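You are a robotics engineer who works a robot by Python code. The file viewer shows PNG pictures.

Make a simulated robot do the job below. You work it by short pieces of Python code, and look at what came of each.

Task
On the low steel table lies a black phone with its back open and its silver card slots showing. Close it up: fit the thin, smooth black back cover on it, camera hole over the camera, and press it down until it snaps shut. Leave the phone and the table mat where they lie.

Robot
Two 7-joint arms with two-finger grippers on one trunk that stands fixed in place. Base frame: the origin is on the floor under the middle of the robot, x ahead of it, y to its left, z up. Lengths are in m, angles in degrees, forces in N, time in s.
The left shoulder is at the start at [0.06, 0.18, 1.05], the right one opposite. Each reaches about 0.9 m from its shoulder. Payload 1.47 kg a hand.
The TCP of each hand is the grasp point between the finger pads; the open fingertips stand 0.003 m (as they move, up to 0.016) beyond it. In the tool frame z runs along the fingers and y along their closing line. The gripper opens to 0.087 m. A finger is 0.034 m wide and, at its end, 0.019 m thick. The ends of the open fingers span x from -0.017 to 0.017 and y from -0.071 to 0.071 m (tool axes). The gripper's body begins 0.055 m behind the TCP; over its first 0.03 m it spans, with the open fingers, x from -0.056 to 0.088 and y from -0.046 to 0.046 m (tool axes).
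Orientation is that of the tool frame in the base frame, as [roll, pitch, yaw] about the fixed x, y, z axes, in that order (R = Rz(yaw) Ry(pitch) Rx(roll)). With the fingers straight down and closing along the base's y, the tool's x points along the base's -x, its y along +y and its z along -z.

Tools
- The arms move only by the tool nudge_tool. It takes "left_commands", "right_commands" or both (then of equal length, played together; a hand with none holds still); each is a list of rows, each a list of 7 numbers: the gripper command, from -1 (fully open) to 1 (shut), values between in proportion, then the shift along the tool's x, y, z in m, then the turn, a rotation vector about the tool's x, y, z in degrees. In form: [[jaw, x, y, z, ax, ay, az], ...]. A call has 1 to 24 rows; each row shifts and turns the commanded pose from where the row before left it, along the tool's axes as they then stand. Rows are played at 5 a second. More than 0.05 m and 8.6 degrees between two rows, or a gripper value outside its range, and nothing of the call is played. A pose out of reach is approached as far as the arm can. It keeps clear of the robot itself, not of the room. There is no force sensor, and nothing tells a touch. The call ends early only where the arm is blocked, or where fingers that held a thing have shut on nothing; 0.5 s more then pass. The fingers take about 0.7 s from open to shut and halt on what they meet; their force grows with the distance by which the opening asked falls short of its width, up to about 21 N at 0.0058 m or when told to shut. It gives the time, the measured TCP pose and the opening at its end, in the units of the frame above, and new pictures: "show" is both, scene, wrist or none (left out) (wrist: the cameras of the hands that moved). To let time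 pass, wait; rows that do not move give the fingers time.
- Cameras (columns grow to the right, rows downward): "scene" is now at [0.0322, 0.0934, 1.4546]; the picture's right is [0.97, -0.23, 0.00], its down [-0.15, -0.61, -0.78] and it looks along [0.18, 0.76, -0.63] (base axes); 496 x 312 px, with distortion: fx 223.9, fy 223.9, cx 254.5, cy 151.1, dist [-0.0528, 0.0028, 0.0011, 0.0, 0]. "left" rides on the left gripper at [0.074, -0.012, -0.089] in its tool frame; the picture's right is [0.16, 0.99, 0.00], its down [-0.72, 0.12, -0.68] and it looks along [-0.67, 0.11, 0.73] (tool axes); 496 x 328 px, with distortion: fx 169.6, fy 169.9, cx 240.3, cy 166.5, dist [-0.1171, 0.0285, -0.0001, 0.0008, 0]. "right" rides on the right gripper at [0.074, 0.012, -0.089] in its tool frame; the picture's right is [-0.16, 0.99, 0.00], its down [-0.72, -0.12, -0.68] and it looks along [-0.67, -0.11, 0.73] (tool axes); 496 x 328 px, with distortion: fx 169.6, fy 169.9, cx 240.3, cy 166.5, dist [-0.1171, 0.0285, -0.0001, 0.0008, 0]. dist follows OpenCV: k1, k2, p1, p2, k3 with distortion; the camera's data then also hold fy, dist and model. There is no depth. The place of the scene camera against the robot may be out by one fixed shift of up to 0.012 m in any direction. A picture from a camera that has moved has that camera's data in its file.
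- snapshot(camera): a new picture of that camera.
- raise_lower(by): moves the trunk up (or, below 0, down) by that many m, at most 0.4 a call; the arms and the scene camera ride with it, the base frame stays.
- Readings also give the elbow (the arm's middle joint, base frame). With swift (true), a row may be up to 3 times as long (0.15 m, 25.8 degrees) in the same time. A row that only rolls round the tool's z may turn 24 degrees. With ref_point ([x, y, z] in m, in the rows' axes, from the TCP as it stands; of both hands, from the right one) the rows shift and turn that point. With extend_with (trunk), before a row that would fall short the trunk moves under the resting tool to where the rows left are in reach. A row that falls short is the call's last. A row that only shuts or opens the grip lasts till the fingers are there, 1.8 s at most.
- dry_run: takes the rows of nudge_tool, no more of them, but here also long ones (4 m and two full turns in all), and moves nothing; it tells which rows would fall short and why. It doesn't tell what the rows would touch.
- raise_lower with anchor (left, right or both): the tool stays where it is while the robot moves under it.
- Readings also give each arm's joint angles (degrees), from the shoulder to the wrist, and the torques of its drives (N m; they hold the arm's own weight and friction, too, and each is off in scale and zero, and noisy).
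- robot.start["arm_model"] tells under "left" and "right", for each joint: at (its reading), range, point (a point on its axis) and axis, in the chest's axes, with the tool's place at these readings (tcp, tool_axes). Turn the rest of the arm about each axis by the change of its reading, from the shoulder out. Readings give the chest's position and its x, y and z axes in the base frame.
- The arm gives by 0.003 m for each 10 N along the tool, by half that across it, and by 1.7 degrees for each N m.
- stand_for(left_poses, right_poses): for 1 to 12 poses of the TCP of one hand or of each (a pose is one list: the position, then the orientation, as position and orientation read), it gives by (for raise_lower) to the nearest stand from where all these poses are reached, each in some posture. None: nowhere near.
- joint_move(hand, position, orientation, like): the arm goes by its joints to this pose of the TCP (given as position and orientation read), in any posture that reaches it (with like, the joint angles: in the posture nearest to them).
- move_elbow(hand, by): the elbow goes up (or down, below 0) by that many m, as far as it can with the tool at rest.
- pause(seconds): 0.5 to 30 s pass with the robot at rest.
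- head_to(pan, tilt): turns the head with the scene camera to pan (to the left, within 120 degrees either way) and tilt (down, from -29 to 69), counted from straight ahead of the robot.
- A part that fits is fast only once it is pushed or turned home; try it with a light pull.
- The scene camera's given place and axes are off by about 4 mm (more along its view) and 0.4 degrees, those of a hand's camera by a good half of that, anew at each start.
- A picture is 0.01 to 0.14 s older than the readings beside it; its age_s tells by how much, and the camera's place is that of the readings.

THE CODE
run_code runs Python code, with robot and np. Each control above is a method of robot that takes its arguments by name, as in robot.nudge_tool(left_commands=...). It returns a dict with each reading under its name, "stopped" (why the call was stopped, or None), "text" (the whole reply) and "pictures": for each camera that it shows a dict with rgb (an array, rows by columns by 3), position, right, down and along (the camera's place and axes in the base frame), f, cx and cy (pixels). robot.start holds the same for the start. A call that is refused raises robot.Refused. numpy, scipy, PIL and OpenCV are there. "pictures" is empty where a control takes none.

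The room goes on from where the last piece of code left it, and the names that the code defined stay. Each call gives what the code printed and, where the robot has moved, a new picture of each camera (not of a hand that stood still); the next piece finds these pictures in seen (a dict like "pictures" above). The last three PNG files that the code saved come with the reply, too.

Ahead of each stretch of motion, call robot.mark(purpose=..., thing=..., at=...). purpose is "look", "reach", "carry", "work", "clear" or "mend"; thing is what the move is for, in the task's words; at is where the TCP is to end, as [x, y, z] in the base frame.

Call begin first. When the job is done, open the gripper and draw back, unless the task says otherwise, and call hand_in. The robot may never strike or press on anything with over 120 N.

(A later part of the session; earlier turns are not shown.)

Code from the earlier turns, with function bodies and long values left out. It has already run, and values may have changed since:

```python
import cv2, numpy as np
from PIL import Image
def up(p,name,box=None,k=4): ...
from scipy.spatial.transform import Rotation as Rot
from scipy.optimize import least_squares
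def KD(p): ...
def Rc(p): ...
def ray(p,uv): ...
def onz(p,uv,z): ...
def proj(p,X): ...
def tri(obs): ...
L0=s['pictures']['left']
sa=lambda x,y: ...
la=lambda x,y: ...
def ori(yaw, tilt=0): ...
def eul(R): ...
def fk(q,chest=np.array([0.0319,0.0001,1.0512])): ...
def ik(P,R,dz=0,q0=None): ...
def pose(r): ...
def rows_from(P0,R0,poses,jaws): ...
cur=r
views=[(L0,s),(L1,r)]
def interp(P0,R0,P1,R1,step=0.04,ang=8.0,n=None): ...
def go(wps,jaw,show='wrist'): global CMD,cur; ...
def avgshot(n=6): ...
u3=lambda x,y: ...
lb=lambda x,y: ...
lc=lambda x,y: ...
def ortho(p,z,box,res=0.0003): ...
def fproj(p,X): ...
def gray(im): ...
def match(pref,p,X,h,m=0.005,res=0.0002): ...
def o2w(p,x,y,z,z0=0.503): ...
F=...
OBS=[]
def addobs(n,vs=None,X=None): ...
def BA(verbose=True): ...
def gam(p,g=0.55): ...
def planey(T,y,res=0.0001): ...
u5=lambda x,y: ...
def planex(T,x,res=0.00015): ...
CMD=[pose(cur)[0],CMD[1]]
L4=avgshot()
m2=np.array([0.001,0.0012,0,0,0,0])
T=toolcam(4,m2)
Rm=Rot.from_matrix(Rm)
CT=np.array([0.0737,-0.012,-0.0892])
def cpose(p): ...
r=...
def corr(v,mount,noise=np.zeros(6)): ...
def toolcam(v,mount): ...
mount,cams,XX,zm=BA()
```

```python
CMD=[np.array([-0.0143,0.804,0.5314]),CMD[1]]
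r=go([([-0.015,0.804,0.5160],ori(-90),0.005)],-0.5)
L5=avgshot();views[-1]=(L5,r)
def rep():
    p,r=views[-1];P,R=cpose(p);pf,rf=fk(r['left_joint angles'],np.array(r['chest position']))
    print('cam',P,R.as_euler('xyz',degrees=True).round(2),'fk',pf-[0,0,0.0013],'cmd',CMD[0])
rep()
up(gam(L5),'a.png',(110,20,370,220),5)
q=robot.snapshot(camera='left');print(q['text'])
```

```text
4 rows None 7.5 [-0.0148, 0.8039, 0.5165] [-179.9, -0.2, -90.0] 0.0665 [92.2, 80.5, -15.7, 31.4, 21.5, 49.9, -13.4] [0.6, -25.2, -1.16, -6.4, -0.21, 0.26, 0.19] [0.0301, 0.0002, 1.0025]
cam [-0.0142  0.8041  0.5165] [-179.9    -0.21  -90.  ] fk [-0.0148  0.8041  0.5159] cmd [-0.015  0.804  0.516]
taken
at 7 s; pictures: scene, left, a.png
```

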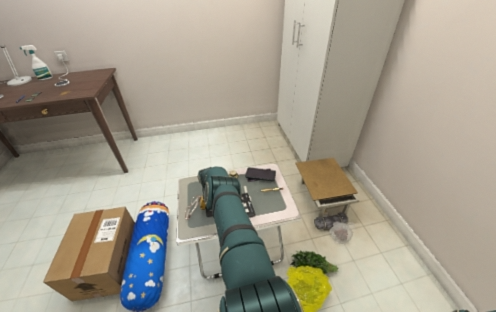

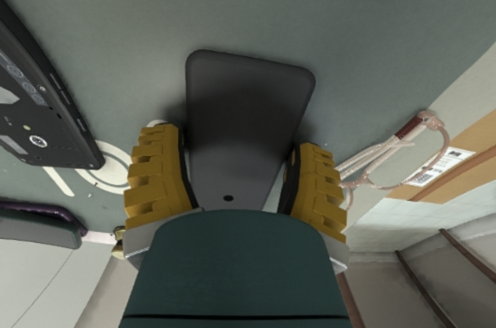

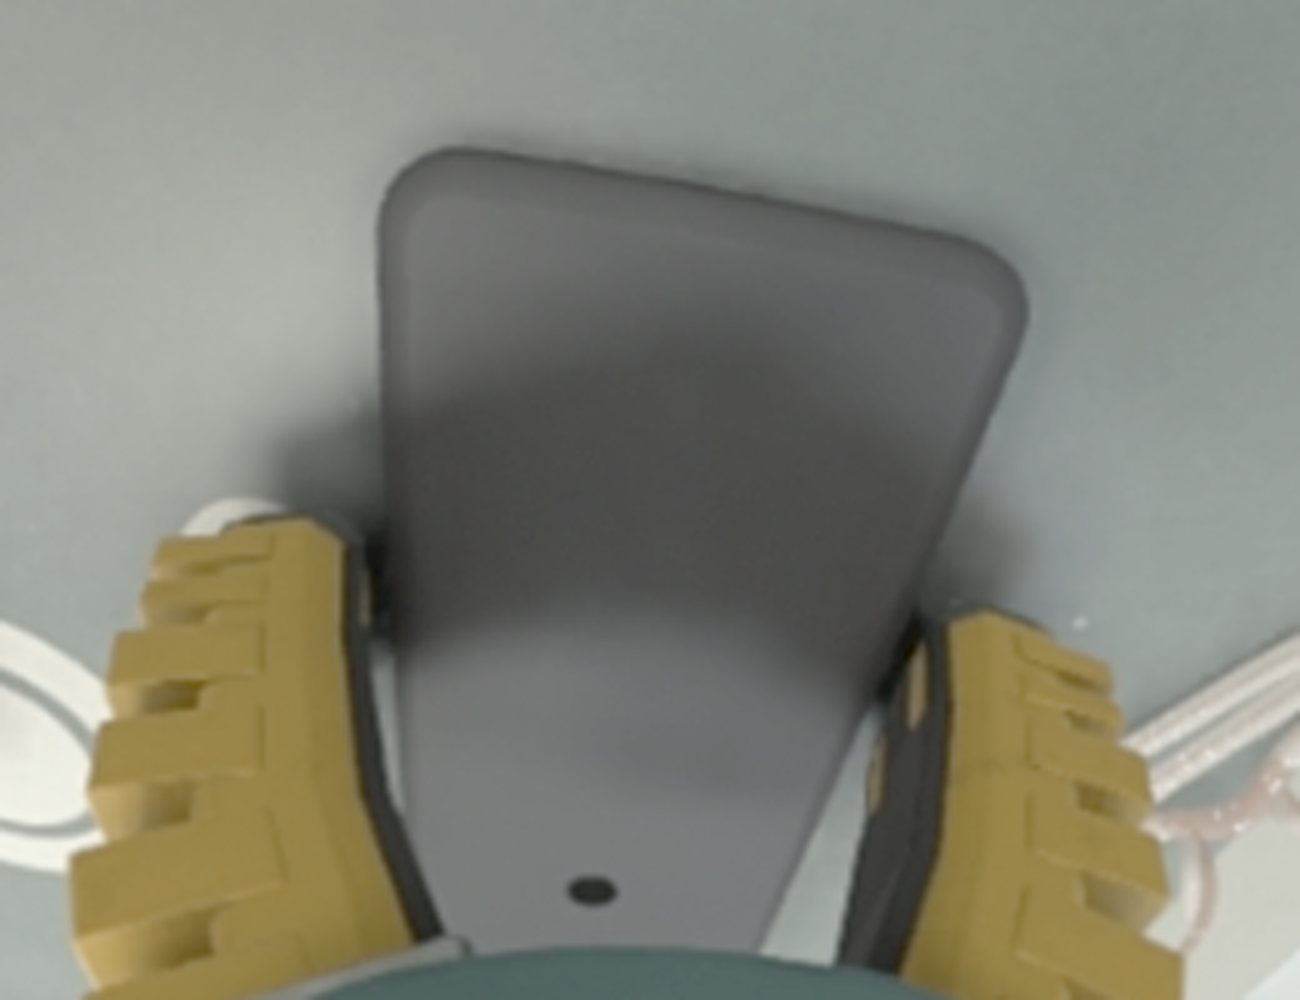

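```python
ims=[]
for v in (4,5):
    T=toolcam(v,m2);ims.append(planex(T,0.014)[200:])
Image.fromarray(np.vstack(ims)).save('a.png')
def crop(p,b,k): return cv2.resize(np.ascontiguousarray(p['rgb'][b[1]:b[3],b[0]:b[2]]),None,fx=k,fy=k,interpolation=cv2.INTER_CUBIC)
Image.fromarray(np.vstack([np.hstack([crop(gam(p,0.5),(135,105,205,160),9),crop(gam(p,0.5),(270,122,340,177),9)]) for p in (L4,L5)])).save('b.png')
for n in ('knife','speck','hole','s1','cam'): addobs(n,[5])
import inspect
def BA(verbose=True,sp=0.0006):
    names=list(F);nv=len(views)
    x0=np.r_[np.zeros(6+6*nv),0.501,np.concatenate([F[n][1] for n in names])]
    base=[(p,cpose(p)[1].as_matrix(),Rc(p)) for p,_ in views]
    byv=[([names.index(n) for n,w,uv in OBS if w==v],np.array([uv for n,w,uv in OBS if w==v])) for v in range(nv)]
    ism=np.array([F[n][4]=='m' for n in names])
    pri=[]
    for p,r in views:
        P=cpose(p)[0];pf=fk(r['left_joint angles'],np.array(r['chest position']))[0]-[0,0,0.0012]
        pri.append((P+np.array(r['left_position'])+2*pf)/4-P)
    def f(x):
        zm=x[6+6*nv];X=x[7+6*nv:].reshape(-1,3);res=[]
        for v in range(nv):
            if not byv[v][0]: continue
            p,R,C=base[v];nz=x[6+6*v:12+6*v];q=dict(p);q['position']=p['position']+R@x[:3]+nz[:3]
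            C=cv2.Rodrigues(R@x[3:6]+nz[3:])[0]@C;q['right'],q['down'],q['along']=C.T
            res.append(((fproj(q,X[byv[v][0]])-byv[v][1])/0.15).ravel())
        res+=[x[:3]/0.0015,x[3:6]/np.radians(0.2)]
        for v in range(nv): res+=[(x[6+6*v:9+6*v]-pri[v])/sp,x[9+6*v:12+6*v]/np.radians(0.05)]
        res+=[(X[ism,2]-zm)/0.0001]
        return np.concatenate(res)
    o=least_squares(f,x0,x_scale=0.001,loss='soft_l1');x=o.x
    sd=np.sqrt(np.diag(np.linalg.inv(o.jac.T@o.jac)))
    print('mount',x[:3]*1000,np.degrees(x[3:6]),'sd',sd[:3]*1000,np.degrees(sd[3:6]),'zmat',x[6+6*nv],sd[6+6*nv],'rms px',np.sqrt(np.mean(o.fun[:2*len(OBS)]**2))*0.15)
    X=dict(zip(names,x[7+6*nv:].reshape(-1,3)))
    if verbose:
        for n in names: print(n,X[n])
        for v in range(nv): print(v,'tcp',cpose(views[v][0])[0]+x[6+6*v:9+6*v],(x[6+6*v:9+6*v]-pri[v])*1000,np.degrees(x[9+6*v:12+6*v]))
    return x[:6],[corr(v,x[:6],x[6+6*v:12+6*v]) for v in range(nv)],X,x[6+6*nv]
mount,cams,XX,zm=BA(sp=0.0004)
```

```text
drop speck 5 0.34779865
mount [ 0.0177  2.016  -0.0089] [-0.0522 -0.0859 -0.0442] sd [0.5882 0.6958 1.5   ] [0.0743 0.0775 0.1908] zmat 0.5020800144843249 0.0016678282421033752 rms px 0.06477872855257649
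bowl [0.0417 0.8104 0.5021]
neck [0.0412 0.8434 0.5021]
send [0.0417 0.8977 0.5021]
plate [0.0817 0.8659 0.5021]
knife [0.1622 0.8964 0.5021]
speck [-0.0805  0.7916  0.5021]
dot [0.0314 0.6961 0.5021]
yel [0.0908 0.7015 0.5021]
corner [-0.1241  0.7062  0.5021]
spot [0.2072 0.8478 0.5021]
hole [-0.0139  0.8643  0.5058]
sim1 [0.1378 0.7705 0.5115]
sim2 [0.1408 0.7354 0.5108]
ringR [0.1649 0.7774 0.5106]
ringL [0.1114 0.7275 0.5101]
s1 [0.1067 0.7745 0.51  ]
s2 [0.1076 0.7499 0.5102]
s3 [0.112  0.7013 0.5109]
s4 [0.1687 0.7048 0.511 ]
cam [0.1344 0.8153 0.5112]
0 tcp [0.0689 0.5824 0.7582] [-0.4757  0.2218  0.1457] [0.0399 0.0307 0.004 ]
1 tcp [0.0688 0.5821 0.7088] [ 0.7012 -0.1622 -0.1627] [-0.0273 -0.0406 -0.0196]
2 tcp [0.0201 0.7433 0.6147] [-0.1323 -0.4431 -0.1264] [-0.015   0.0081  0.0292]
3 tcp [-0.0122  0.7931  0.5497] [ 0.148  -0.1515 -0.2179] [-0.0112 -0.0233  0.0207]
4 tcp [-0.0144  0.8043  0.5319] [-0.1756  0.488   0.767 ] [0.0096 0.0129 0.    ]
5 tcp [-0.0145  0.8041  0.5162] [ 0.1103  0.0876 -0.029 ] [ 0.0161 -0.0034 -0.0327]
at 7 s; pictures: a.png, b.png
```

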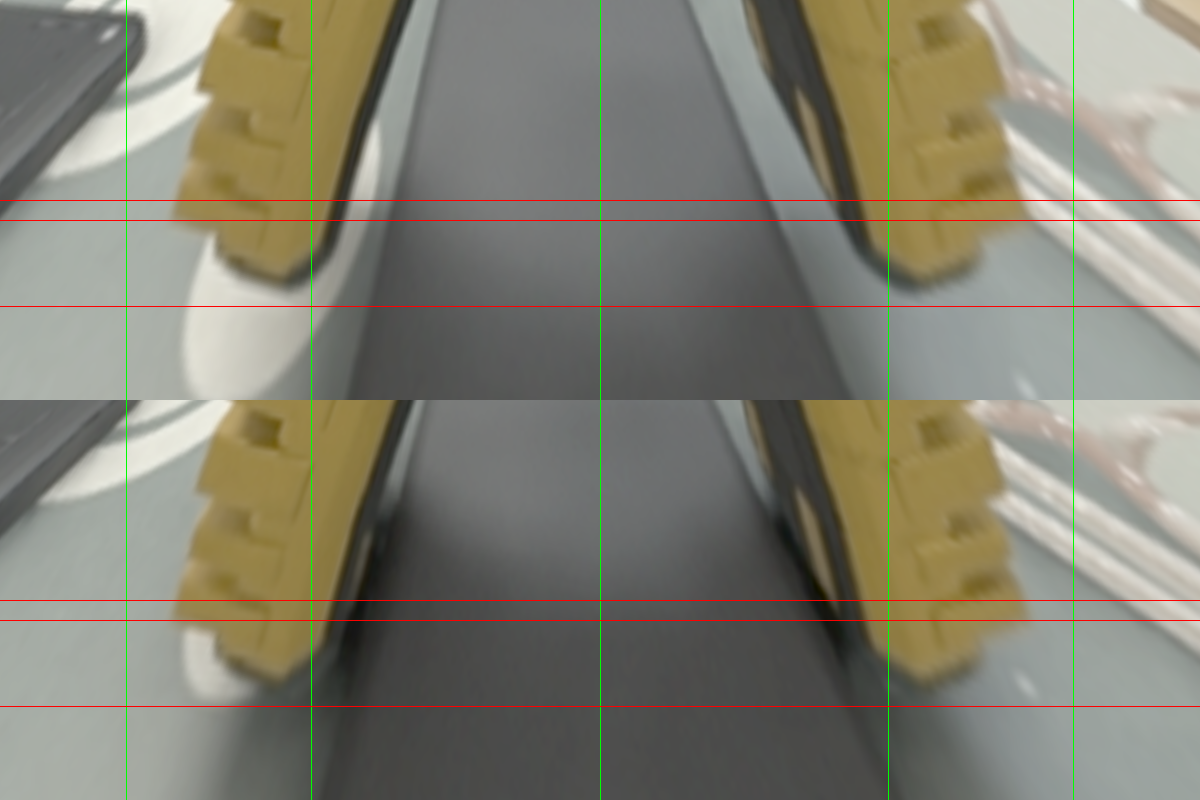

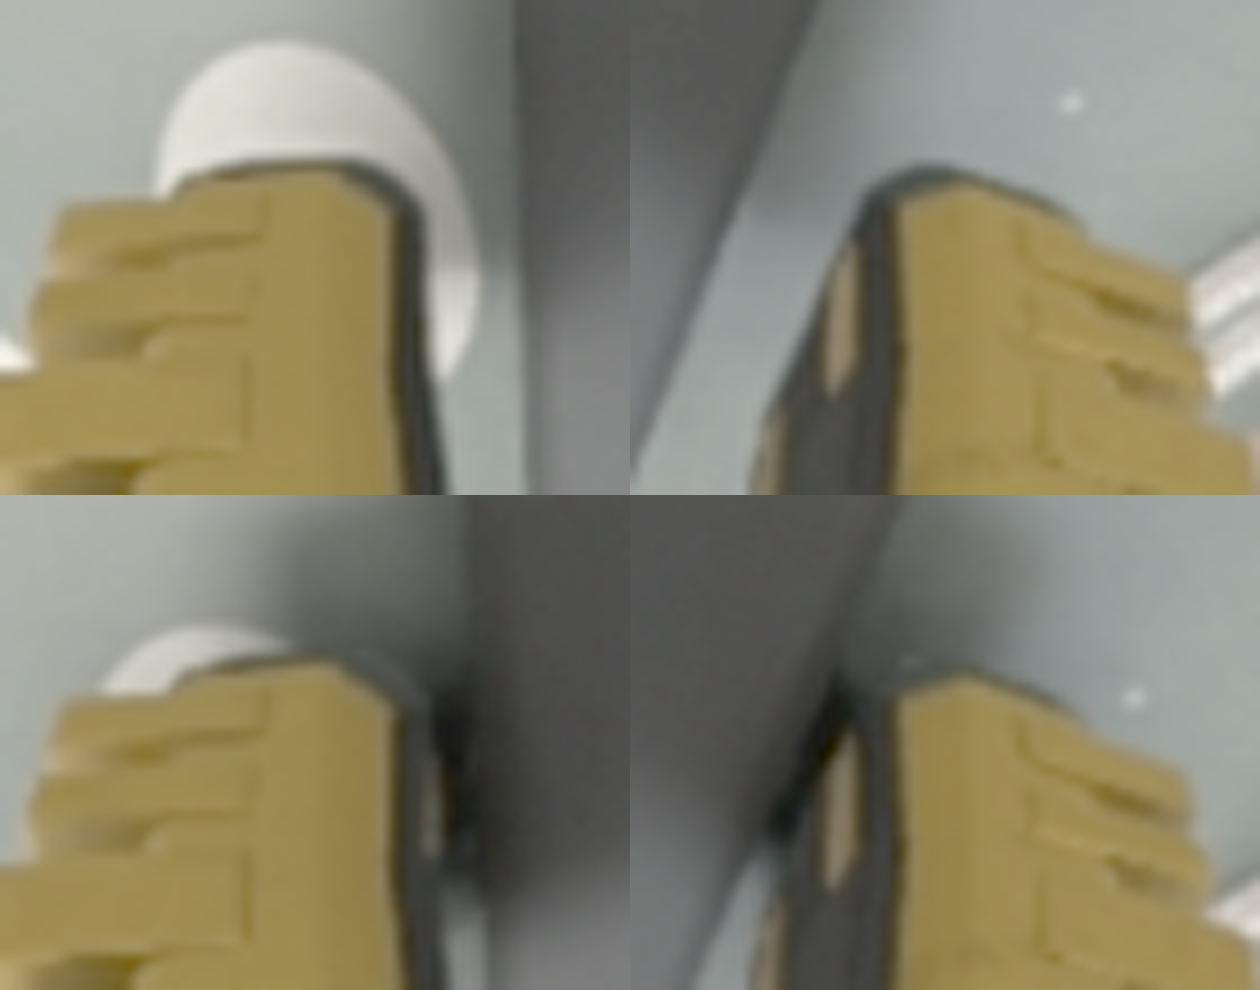

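```python
def relmove(pa,pb,pts):
    """pa: corrected cam; pts: list of (X,half). returns camera shift and turn from a to b"""
    q=dict(pa);q['rgb']=pb['rgb'];uv=[];X=[]
    for x,h in pts:
        u,c=match(pa,q,x,h,m=0.008)
        if c>0.8: uv.append(u);X.append(x)
    X=np.array(X);uv=np.array(uv)
    def f(d):
        w=dict(pa);w['position']=pa['position']+d[:3];C=cv2.Rodrigues(d[3:])[0]@Rc(pa);w['right'],w['down'],w['along']=C.T
        return np.r_[(fproj(w,X)-uv).ravel()/0.07,d[3:]/np.radians(0.2)]
    o=least_squares(f,np.zeros(6),x_scale=0.001,loss='soft_l1')
    print('n',len(X),'shift mm',o.x[:3]*1000,'turn',np.degrees(o.x[3:]),'rms',np.sqrt(np.mean(o.fun**2))*0.07)
    return o.x
pts=[(XX['knife'],0.01),(XX['cam'],0.009),(XX['hole'],0.009),(XX['speck'],0.003),(XX['s1'],0.004),(XX['plate']+[0.012,0.004,0],0.012),(np.array([-0.049,0.748,0.5025]),0.008),(np.array([0.019,0.748,0.5025]),0.008),(np.array([0.129,0.783,0.511]),0.008),(onz(cams[5],(428,120),0.51)[0],0.012)]
r=go([([-0.015,0.804,0.5135],ori(-90),0.002)],-0.5)
L6=avgshot();views[-1]=(L6,r);rep()
relmove(cams[5],L6,pts)
def tips(*ps): Image.fromarray(np.vstack([np.hstack([crop(gam(p,0.5),(135,105,205,160),9),crop(gam(p,0.5),(270,122,340,177),9)]) for p in ps])).save('b.png')
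tips(L5,L6)
```

```text
2 rows None 8.2 [-0.015, 0.8039, 0.5136] [-179.9, -0.2, -90.0] 0.0665 [92.3, 81.3, -15.8, 30.1, 21.4, 50.4, -13.1] [0.19, -24.56, -1.34, -6.96, -0.09, 0.22, 0.19] [0.0301, 0.0002, 1.0025]
cam [-0.0138  0.8043  0.5141] [-179.91   -0.26  -90.  ] fk [-0.0146  0.8041  0.5132] cmd [-0.015   0.804   0.5135]
n 10 shift mm [-0.1463 -0.1017 -3.0523] turn [-0.0132 -0.0335 -0.053 ] rms 1.1341435709930396
at 8 s; pictures: scene, b.png
```

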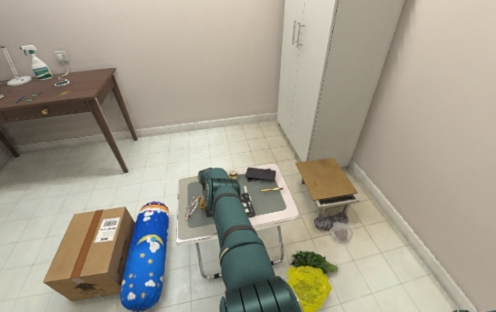

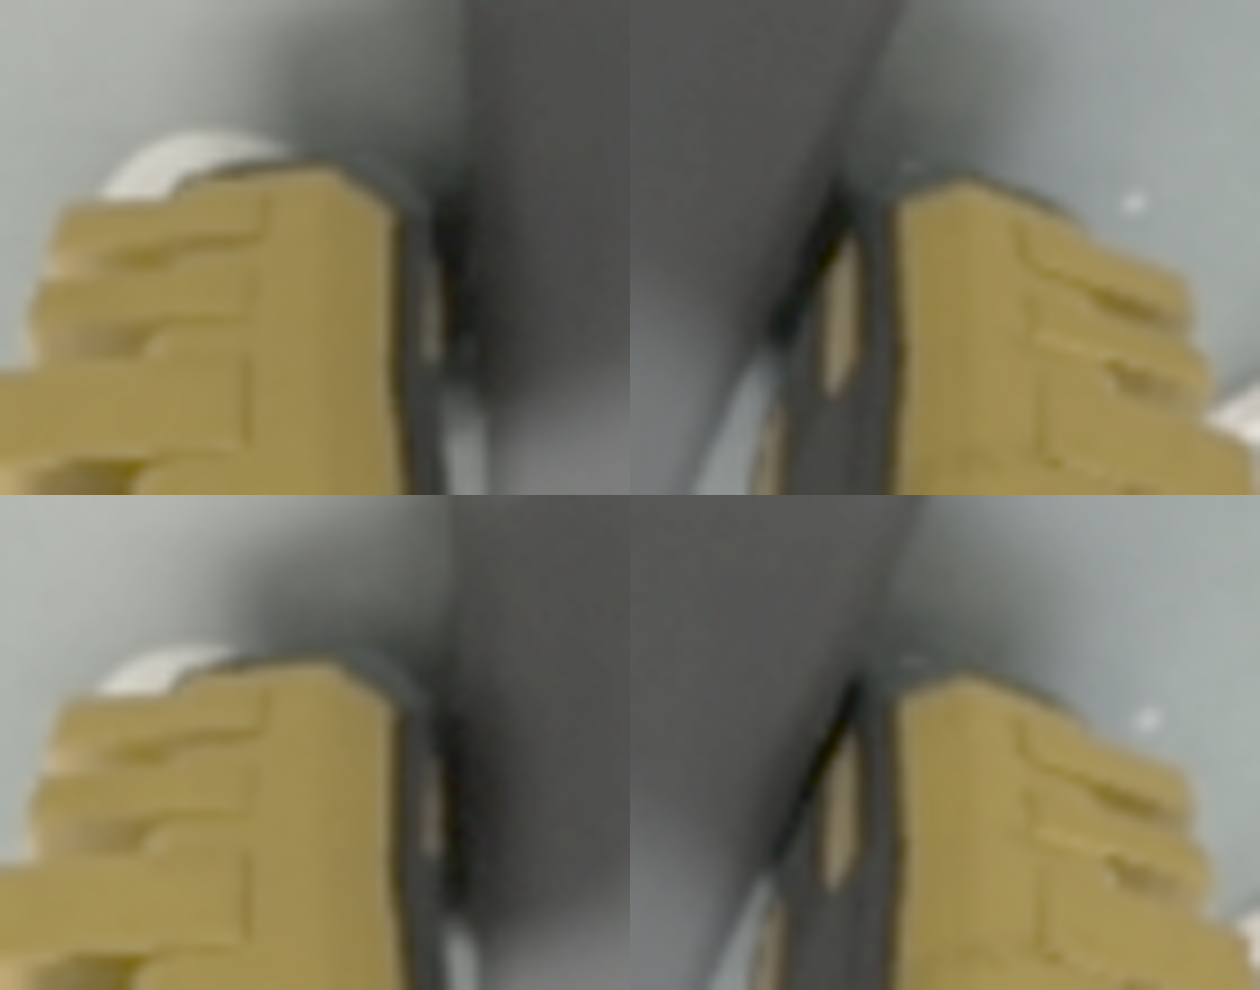

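```python
def shifted(pa,d,pb):
    w=dict(pa);w['position']=pa['position']+d[:3];C=cv2.Rodrigues(d[3:])[0]@Rc(pa);w['right'],w['down'],w['along']=C.T;w['rgb']=pb['rgb'];return w
C6=shifted(cams[5],relmove(cams[5],L6,pts),L6)
r=go([([-0.015,0.804,0.5110],ori(-90),0.002)],-0.5)
L7=avgshot();views[-1]=(L7,r);rep()
C7=shifted(C6,relmove(C6,L7,pts),L7)
tips(L6,L7)
```

```text
n 10 shift mm [-0.1463 -0.1017 -3.0523] turn [-0.0132 -0.0335 -0.053 ] rms 1.1341435709930396
2 rows None 8.8 [-0.0138, 0.8031, 0.5119] [180.0, -0.2, -90.0] 0.067 [92.3, 81.8, -15.9, 29.2, 21.4, 50.7, -12.8] [0.05, -23.43, -0.77, -6.59, -0.07, -0.19, 0.12] [0.0301, -0.0003, 1.0025]
cam [-0.0145  0.805   0.5132] [-179.92   -0.06  -89.95] fk [-0.0136  0.8043  0.512 ] cmd [-0.015  0.804  0.511]
n 10 shift mm [ 0.2259  0.3023 -0.7933] turn [0.0203 0.0411 0.0165] rms 0.47725594689239154
at 9 s; pictures: scene, b.png
```

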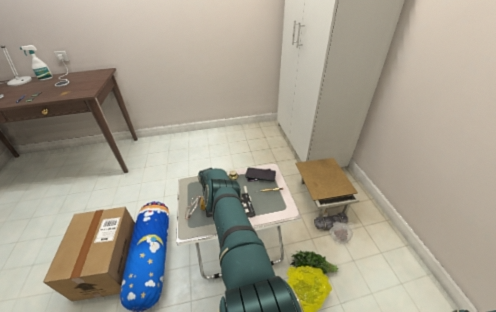

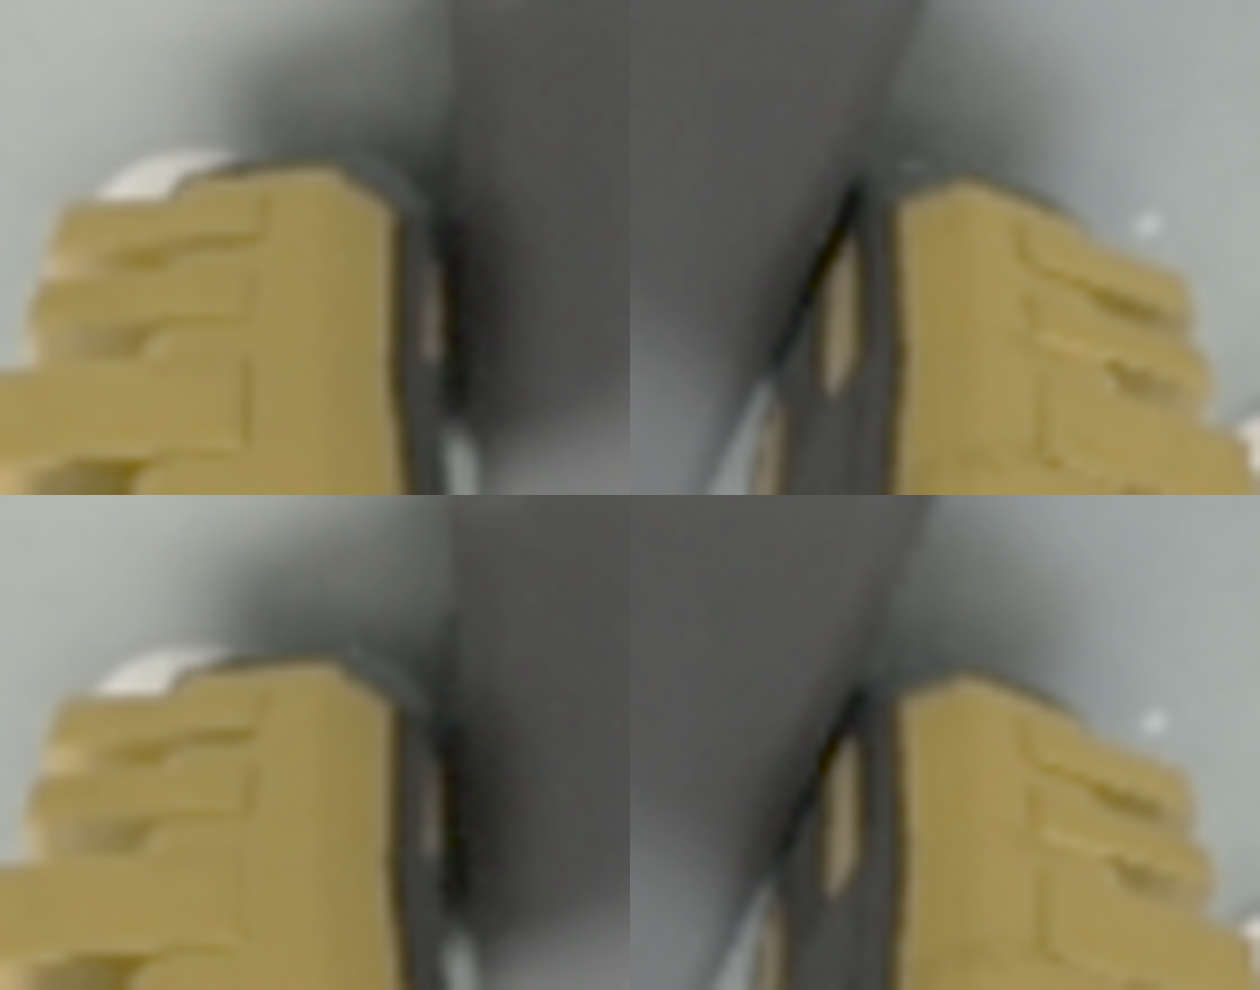

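```python
def hold(jaws,show='wrist'):
    global cur
    r=robot.nudge_tool(left_commands=[[float(j),0,0,0,0,0,0] for j in jaws],show=show);cur=r
    print(r['stopped'],r['time'],r['left_position'],r['left_orientation'],r['left_width'],r['left_joint angles'],r['left_joint torques'])
    views.append((r['pictures']['left'],r));return r
r=hold([-0.2])
L8=avgshot();views[-1]=(L8,r);rep()
ptsf=[pts[i] for i in (0,1,3,4,5,8,9)]
C8=shifted(C7,relmove(C7,L8,ptsf),L8)
tips(L7,L8)
up(gam(L8),'a.png',(110,20,370,220),5)
```

```text
None 9.7 [-0.0152, 0.8032, 0.5147] [-179.8, 0.1, -90.0] 0.0598 [92.4, 81.3, -15.7, 30.2, 21.5, 50.1, -13.2] [0.26, -22.29, -0.77, -6.35, -0.05, -0.53, 0.11]
cam [-0.0145  0.8043  0.5137] [-179.88    0.04  -89.96] fk [-0.0154  0.8039  0.5127] cmd [-0.015  0.804  0.511]
n 7 shift mm [ 0.3237 -0.5353  0.7523] turn [0.4251 0.1445 0.0829] rms 0.662558271692398
at 10 s; pictures: scene, left, b.png, a.png
```

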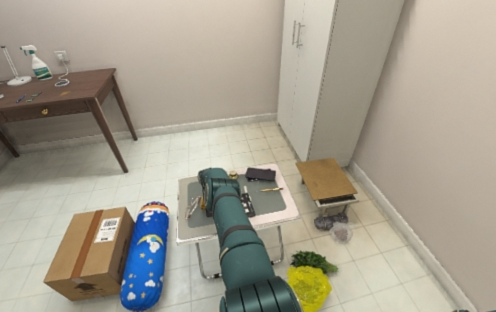

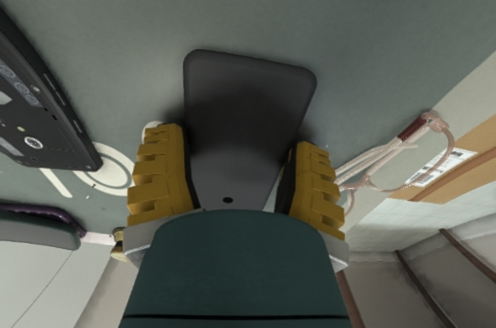

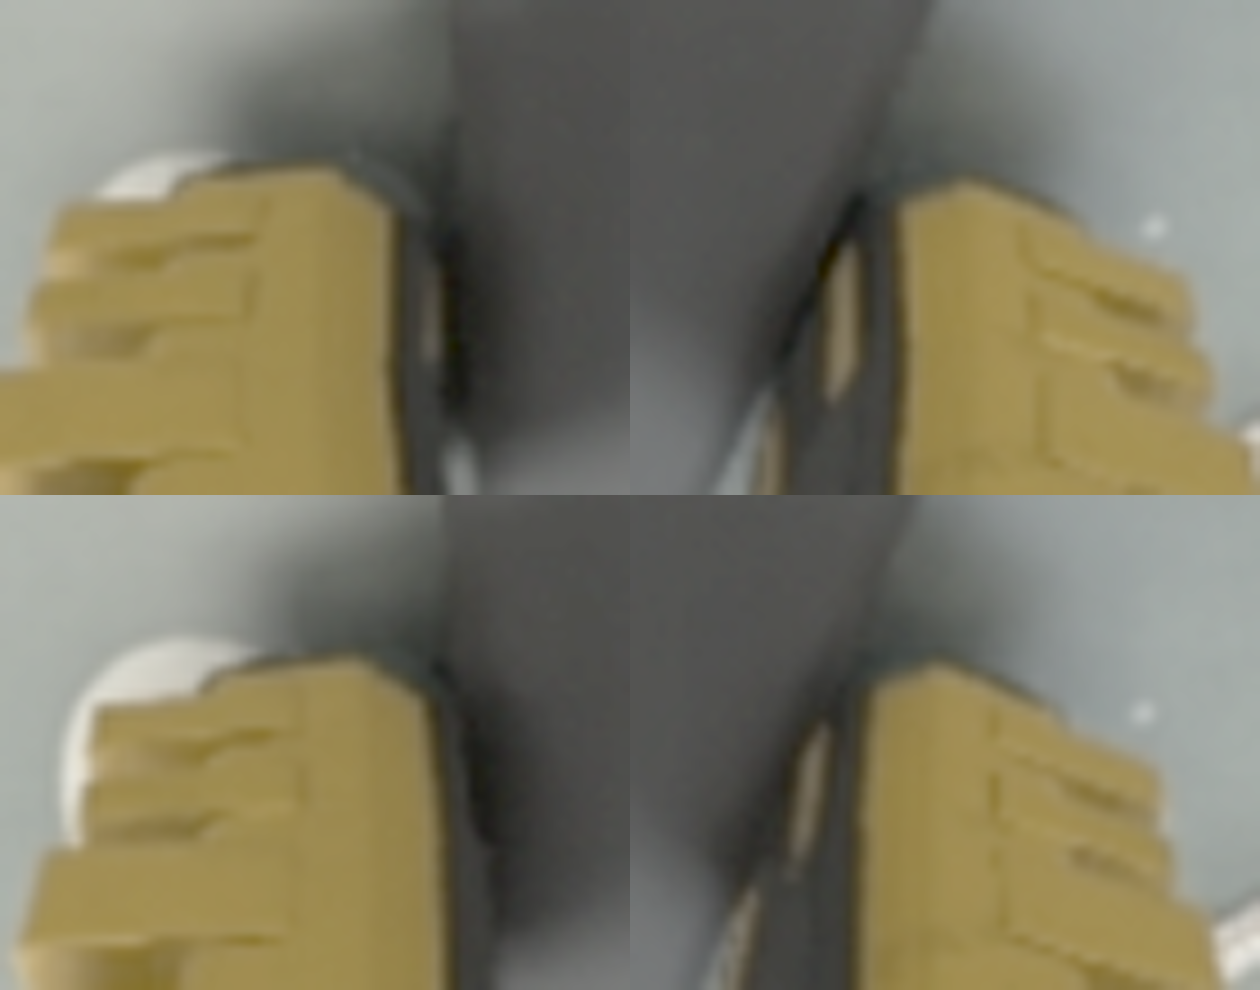

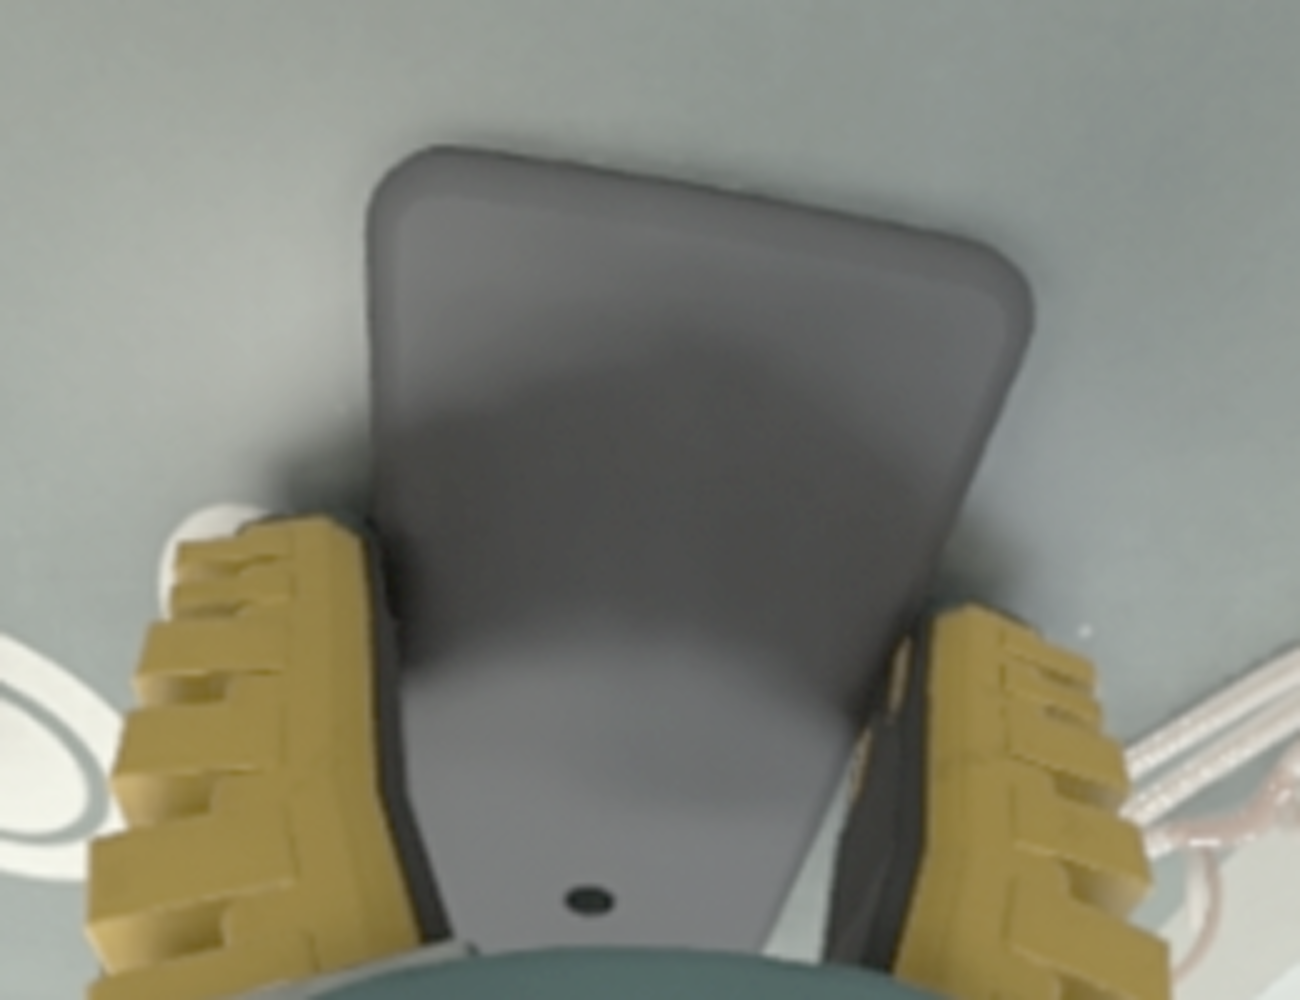

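```python
robot.mark(purpose="carry",thing="back cover",at=[0.137,0.756,0.519])
JG=-0.2
r=go([([-0.015,0.804,0.519],ori(-90),0.004),([-0.010,0.800,0.531],ori(-90),0.007)],JG)
L9=avgshot();views[-1]=(L9,r);rep()
tips(L8,L9)
up(gam(L9),'a.png',(110,20,370,220),5)
```

```text
5 rows stopped in row 5 (left hand): the held thing left the tool; the commanded pose is now the measured one 11.0 [-0.0105, 0.7991, 0.5305] [-179.8, 0.2, -90.0] 0.0543 [91.0, 75.5, -15.1, 40.3, 21.8, 46.1, -14.9] [-0.75, -25.66, -1.27, -6.58, -0.08, 0.06, 0.11] [0.0301, 0.0003, 1.0025]
cam [-0.0091  0.7998  0.5302] [-179.77    0.    -90.01] fk [-0.0101  0.7992  0.5293] cmd [-0.01   0.8    0.531]
at 11 s; pictures: scene, left, b.png, a.png
```

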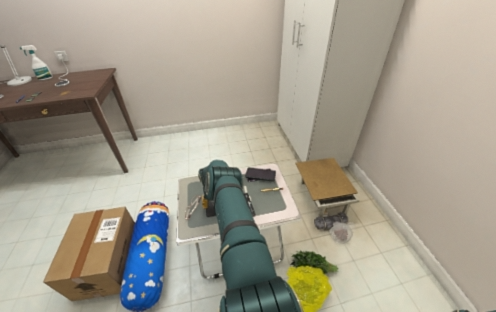

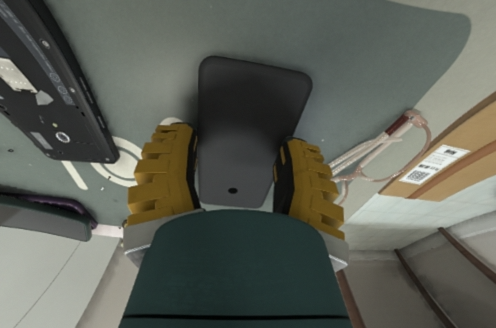

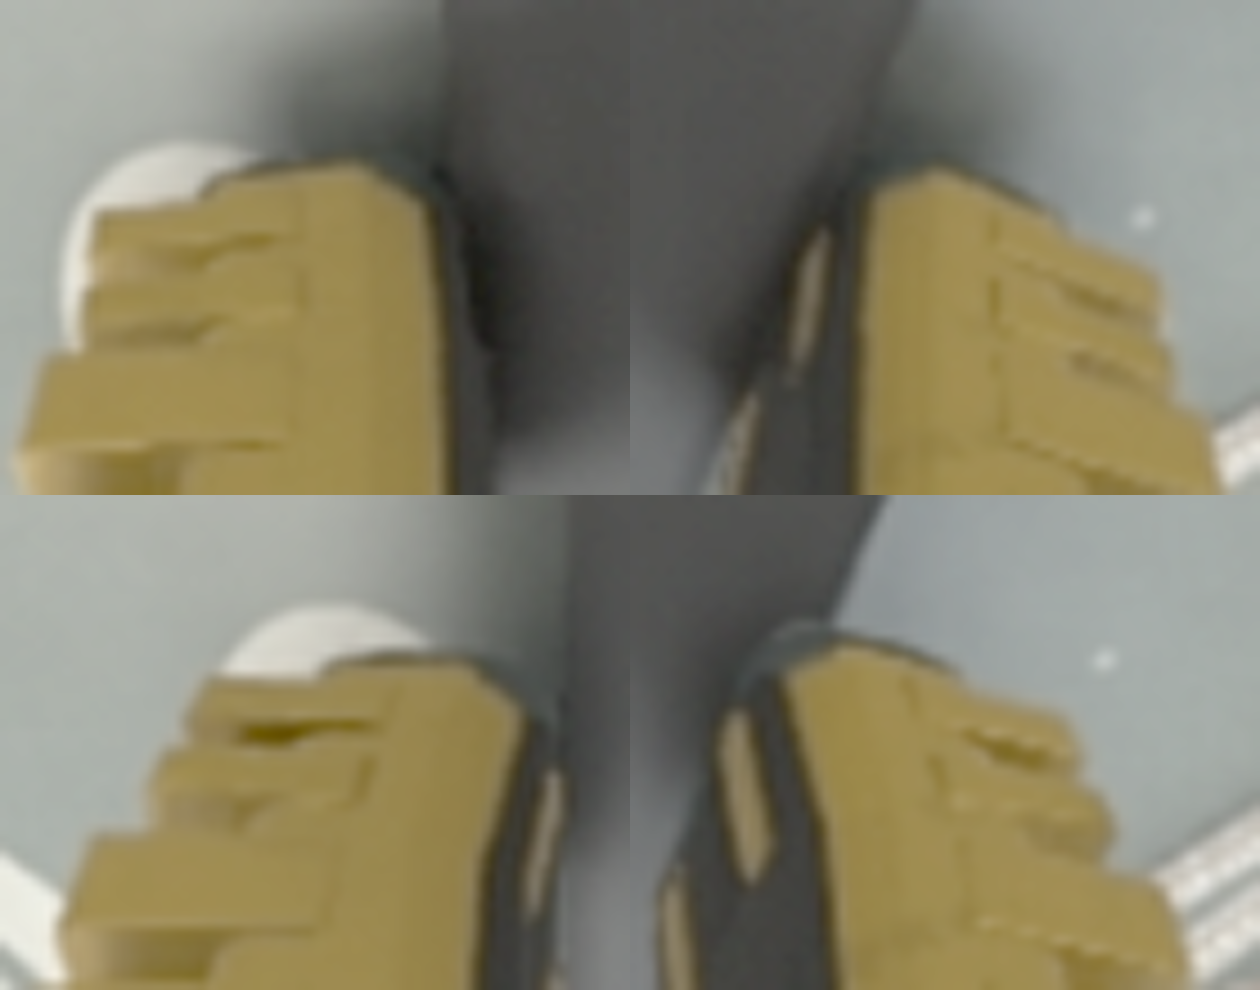

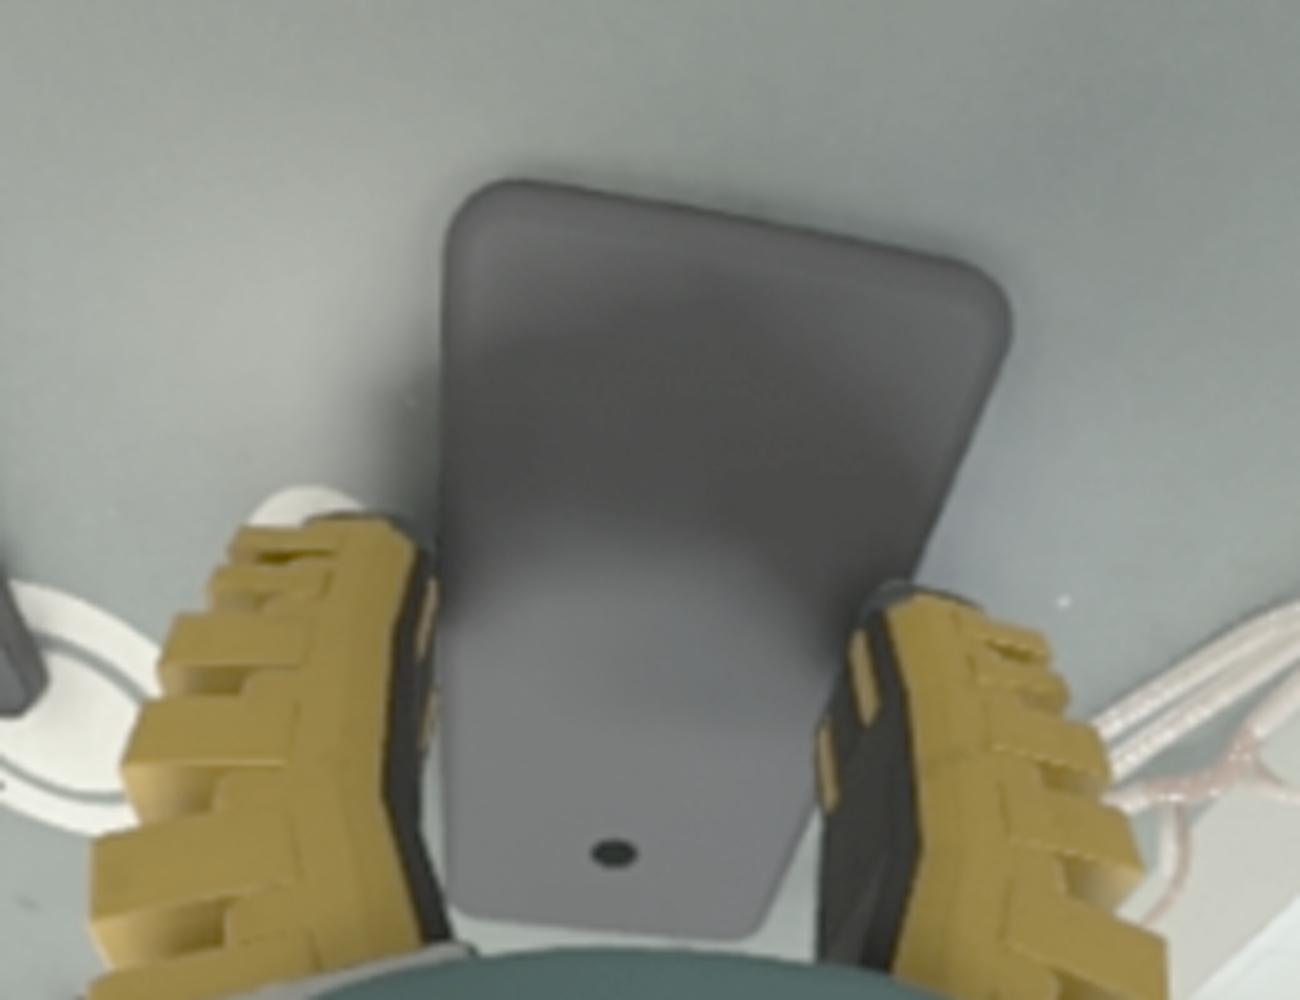

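```python
C9=corr(9,mount);C9=shifted(cams[4],np.zeros(6),L9)
def pnp(p,feats,refs,sp=0.001):
    q=corr(p,mount);X=[];uv=[];nn=[]
    for n in feats:
        ref=refs[n] if isinstance(refs,dict) else refs
        u,c=match(cams[ref],q,XX[n],F[n][2],m=0.004)
        if c>0.8:X.append(XX[n]);uv.append(u);nn.append(n)
    X=np.array(X);uv=np.array(uv)
    f=lambda d:np.r_[(fproj(shifted(q,d,q),X)-uv).ravel()/0.12,d[3:]/np.radians(0.08),d[:3]/sp]
    o=least_squares(f,np.zeros(6),x_scale=0.001,loss='soft_l1')
    print(nn,'shift',o.x[:3]*1000,np.degrees(o.x[3:]),'res px',(o.fun[:-6]*0.12).round(2))
    return shifted(q,o.x,q)
C9=pnp(L9,['knife','speck','s1','s2','cam'],4)
bx=(-0.07,0.04,0.73,0.91)
Image.fromarray(np.hstack([ortho(gam(c),zm+0.001,bx,0.0002) for c in (cams[4],C9)])).save('b.png')
def sect(C,x,res=0.00005,y0=-0.058,y1=-0.022):
    T=toolcam(dict(L8,rgb=C['rgb']),np.array([0,0.0012,0,0,0,0]))
    zmat=T['position'][2]+C['position'][2]-zm
    Y,Z=np.meshgrid(np.arange(y0,y1,res),np.arange(-0.006,0.016,res))
    uv=fproj(T,np.c_[np.full(Y.size,x),Y.ravel(),Z.ravel()]).astype(np.float32).reshape(*Y.shape,2)
    im=cv2.remap(gam(T,0.45)['rgb'],uv[...,0],uv[...,1],cv2.INTER_CUBIC)
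    for y in(-0.0373,0.0373):c=int((y-y0)/res);cv2.line(im,(c,0),(c,699),(0,255,0),1)
    for z in(zmat,zmat-0.004):c=int((z+.006)/res);cv2.line(im,(0,c),(1199,c),(255,0,0),1)
    return im[:440,:720]
Image.fromarray(np.vstack([np.hstack([sect(C,0.015),sect(C,0.015,y0=0.022,y1=0.058)]) for C in (dict(C7,rgb=L4['rgb']),C8,dict(C8,rgb=L9['rgb']))])).save('a.png')
```

```text
['knife', 'speck', 's1', 's2', 'cam'] shift [-0.7698 -0.1421 -0.686 ] [ 0.0348  0.0335 -0.0356] res px [ 0.07  0.08 -0.01  0.02 -0.02 -0.01  0.04  0.   -0.08 -0.09]
at 11 s; pictures: b.png, a.png
```

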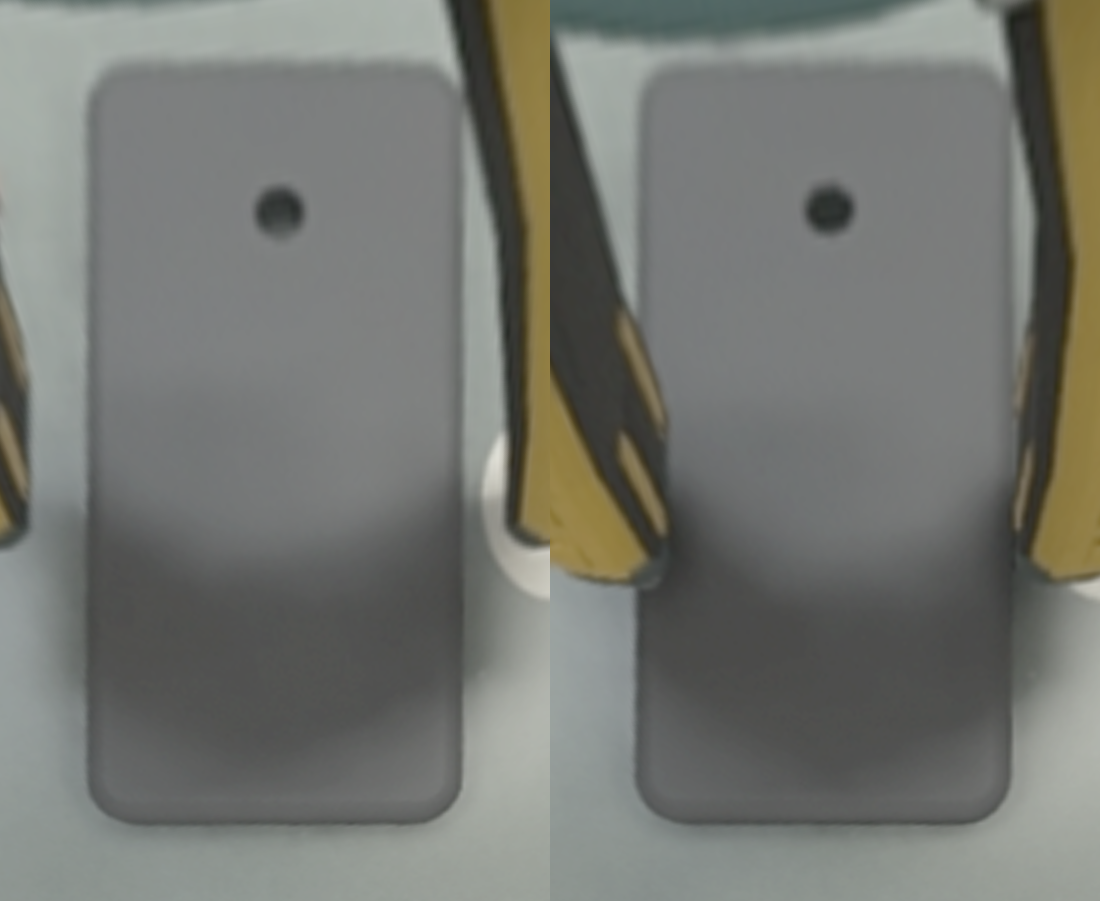

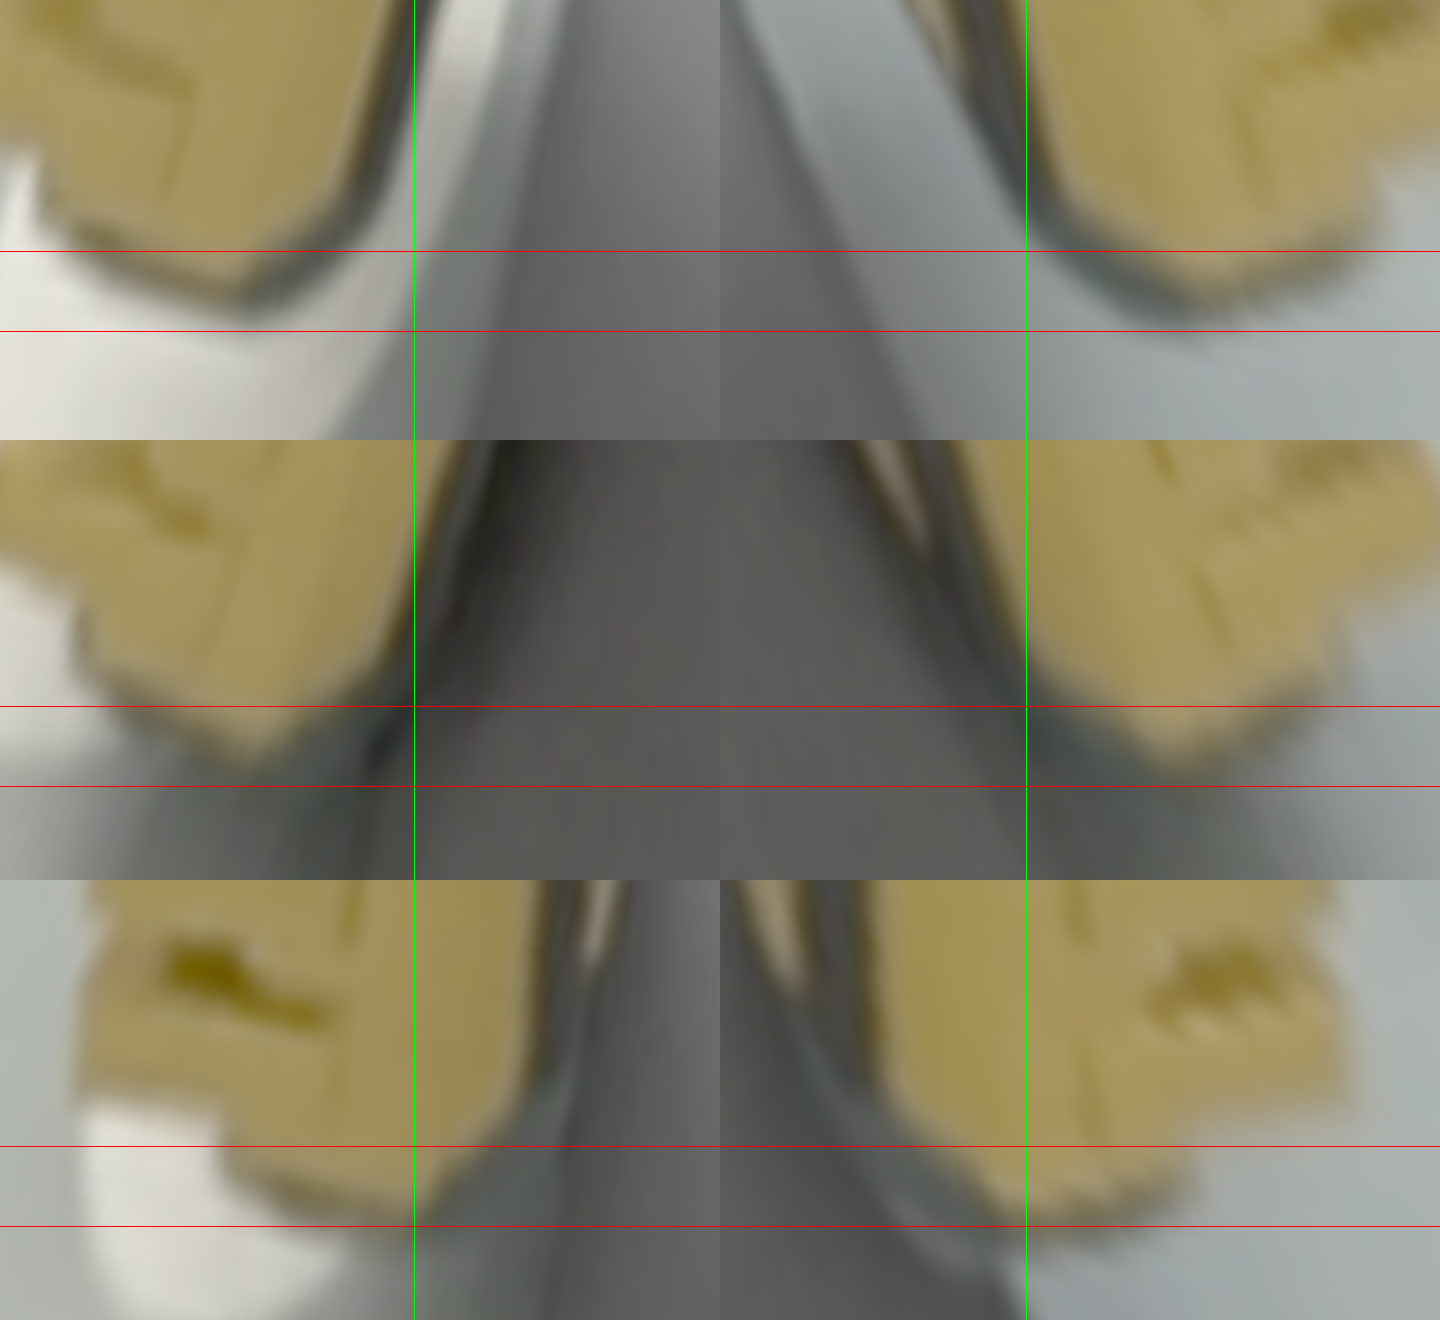

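```python
L9b=avgshot(20)
def enh(im,lo=0,hi=140,g=0.8): return (255*np.clip((im.astype(float)-lo)/(hi-lo),0,1)**g).astype(np.uint8)
Image.fromarray(enh(np.hstack([crop(L9b,(165,112,210,190),14),crop(L9b,(265,125,310,203),14)]))).save('a.png')
# right hand's camera shows the same fingers against a light floor
pr=robot.snapshot(camera='right')['pictures']['right']
Image.fromarray(np.vstack([np.hstack([crop(gam(pr),(115,135,185,195),9),crop(gam(pr),(305,110,375,170),9)]),np.hstack([crop(gam(L0),(0,240,47,280),13)[:520,:610],np.zeros((520,650,3),np.uint8)])])).save('b.png')
Image.fromarray(enh(crop(L8,(165,35,330,175),8),10,110)).save('c.png')
```

```text
at 11 s; pictures: a.png, b.png, c.png
```

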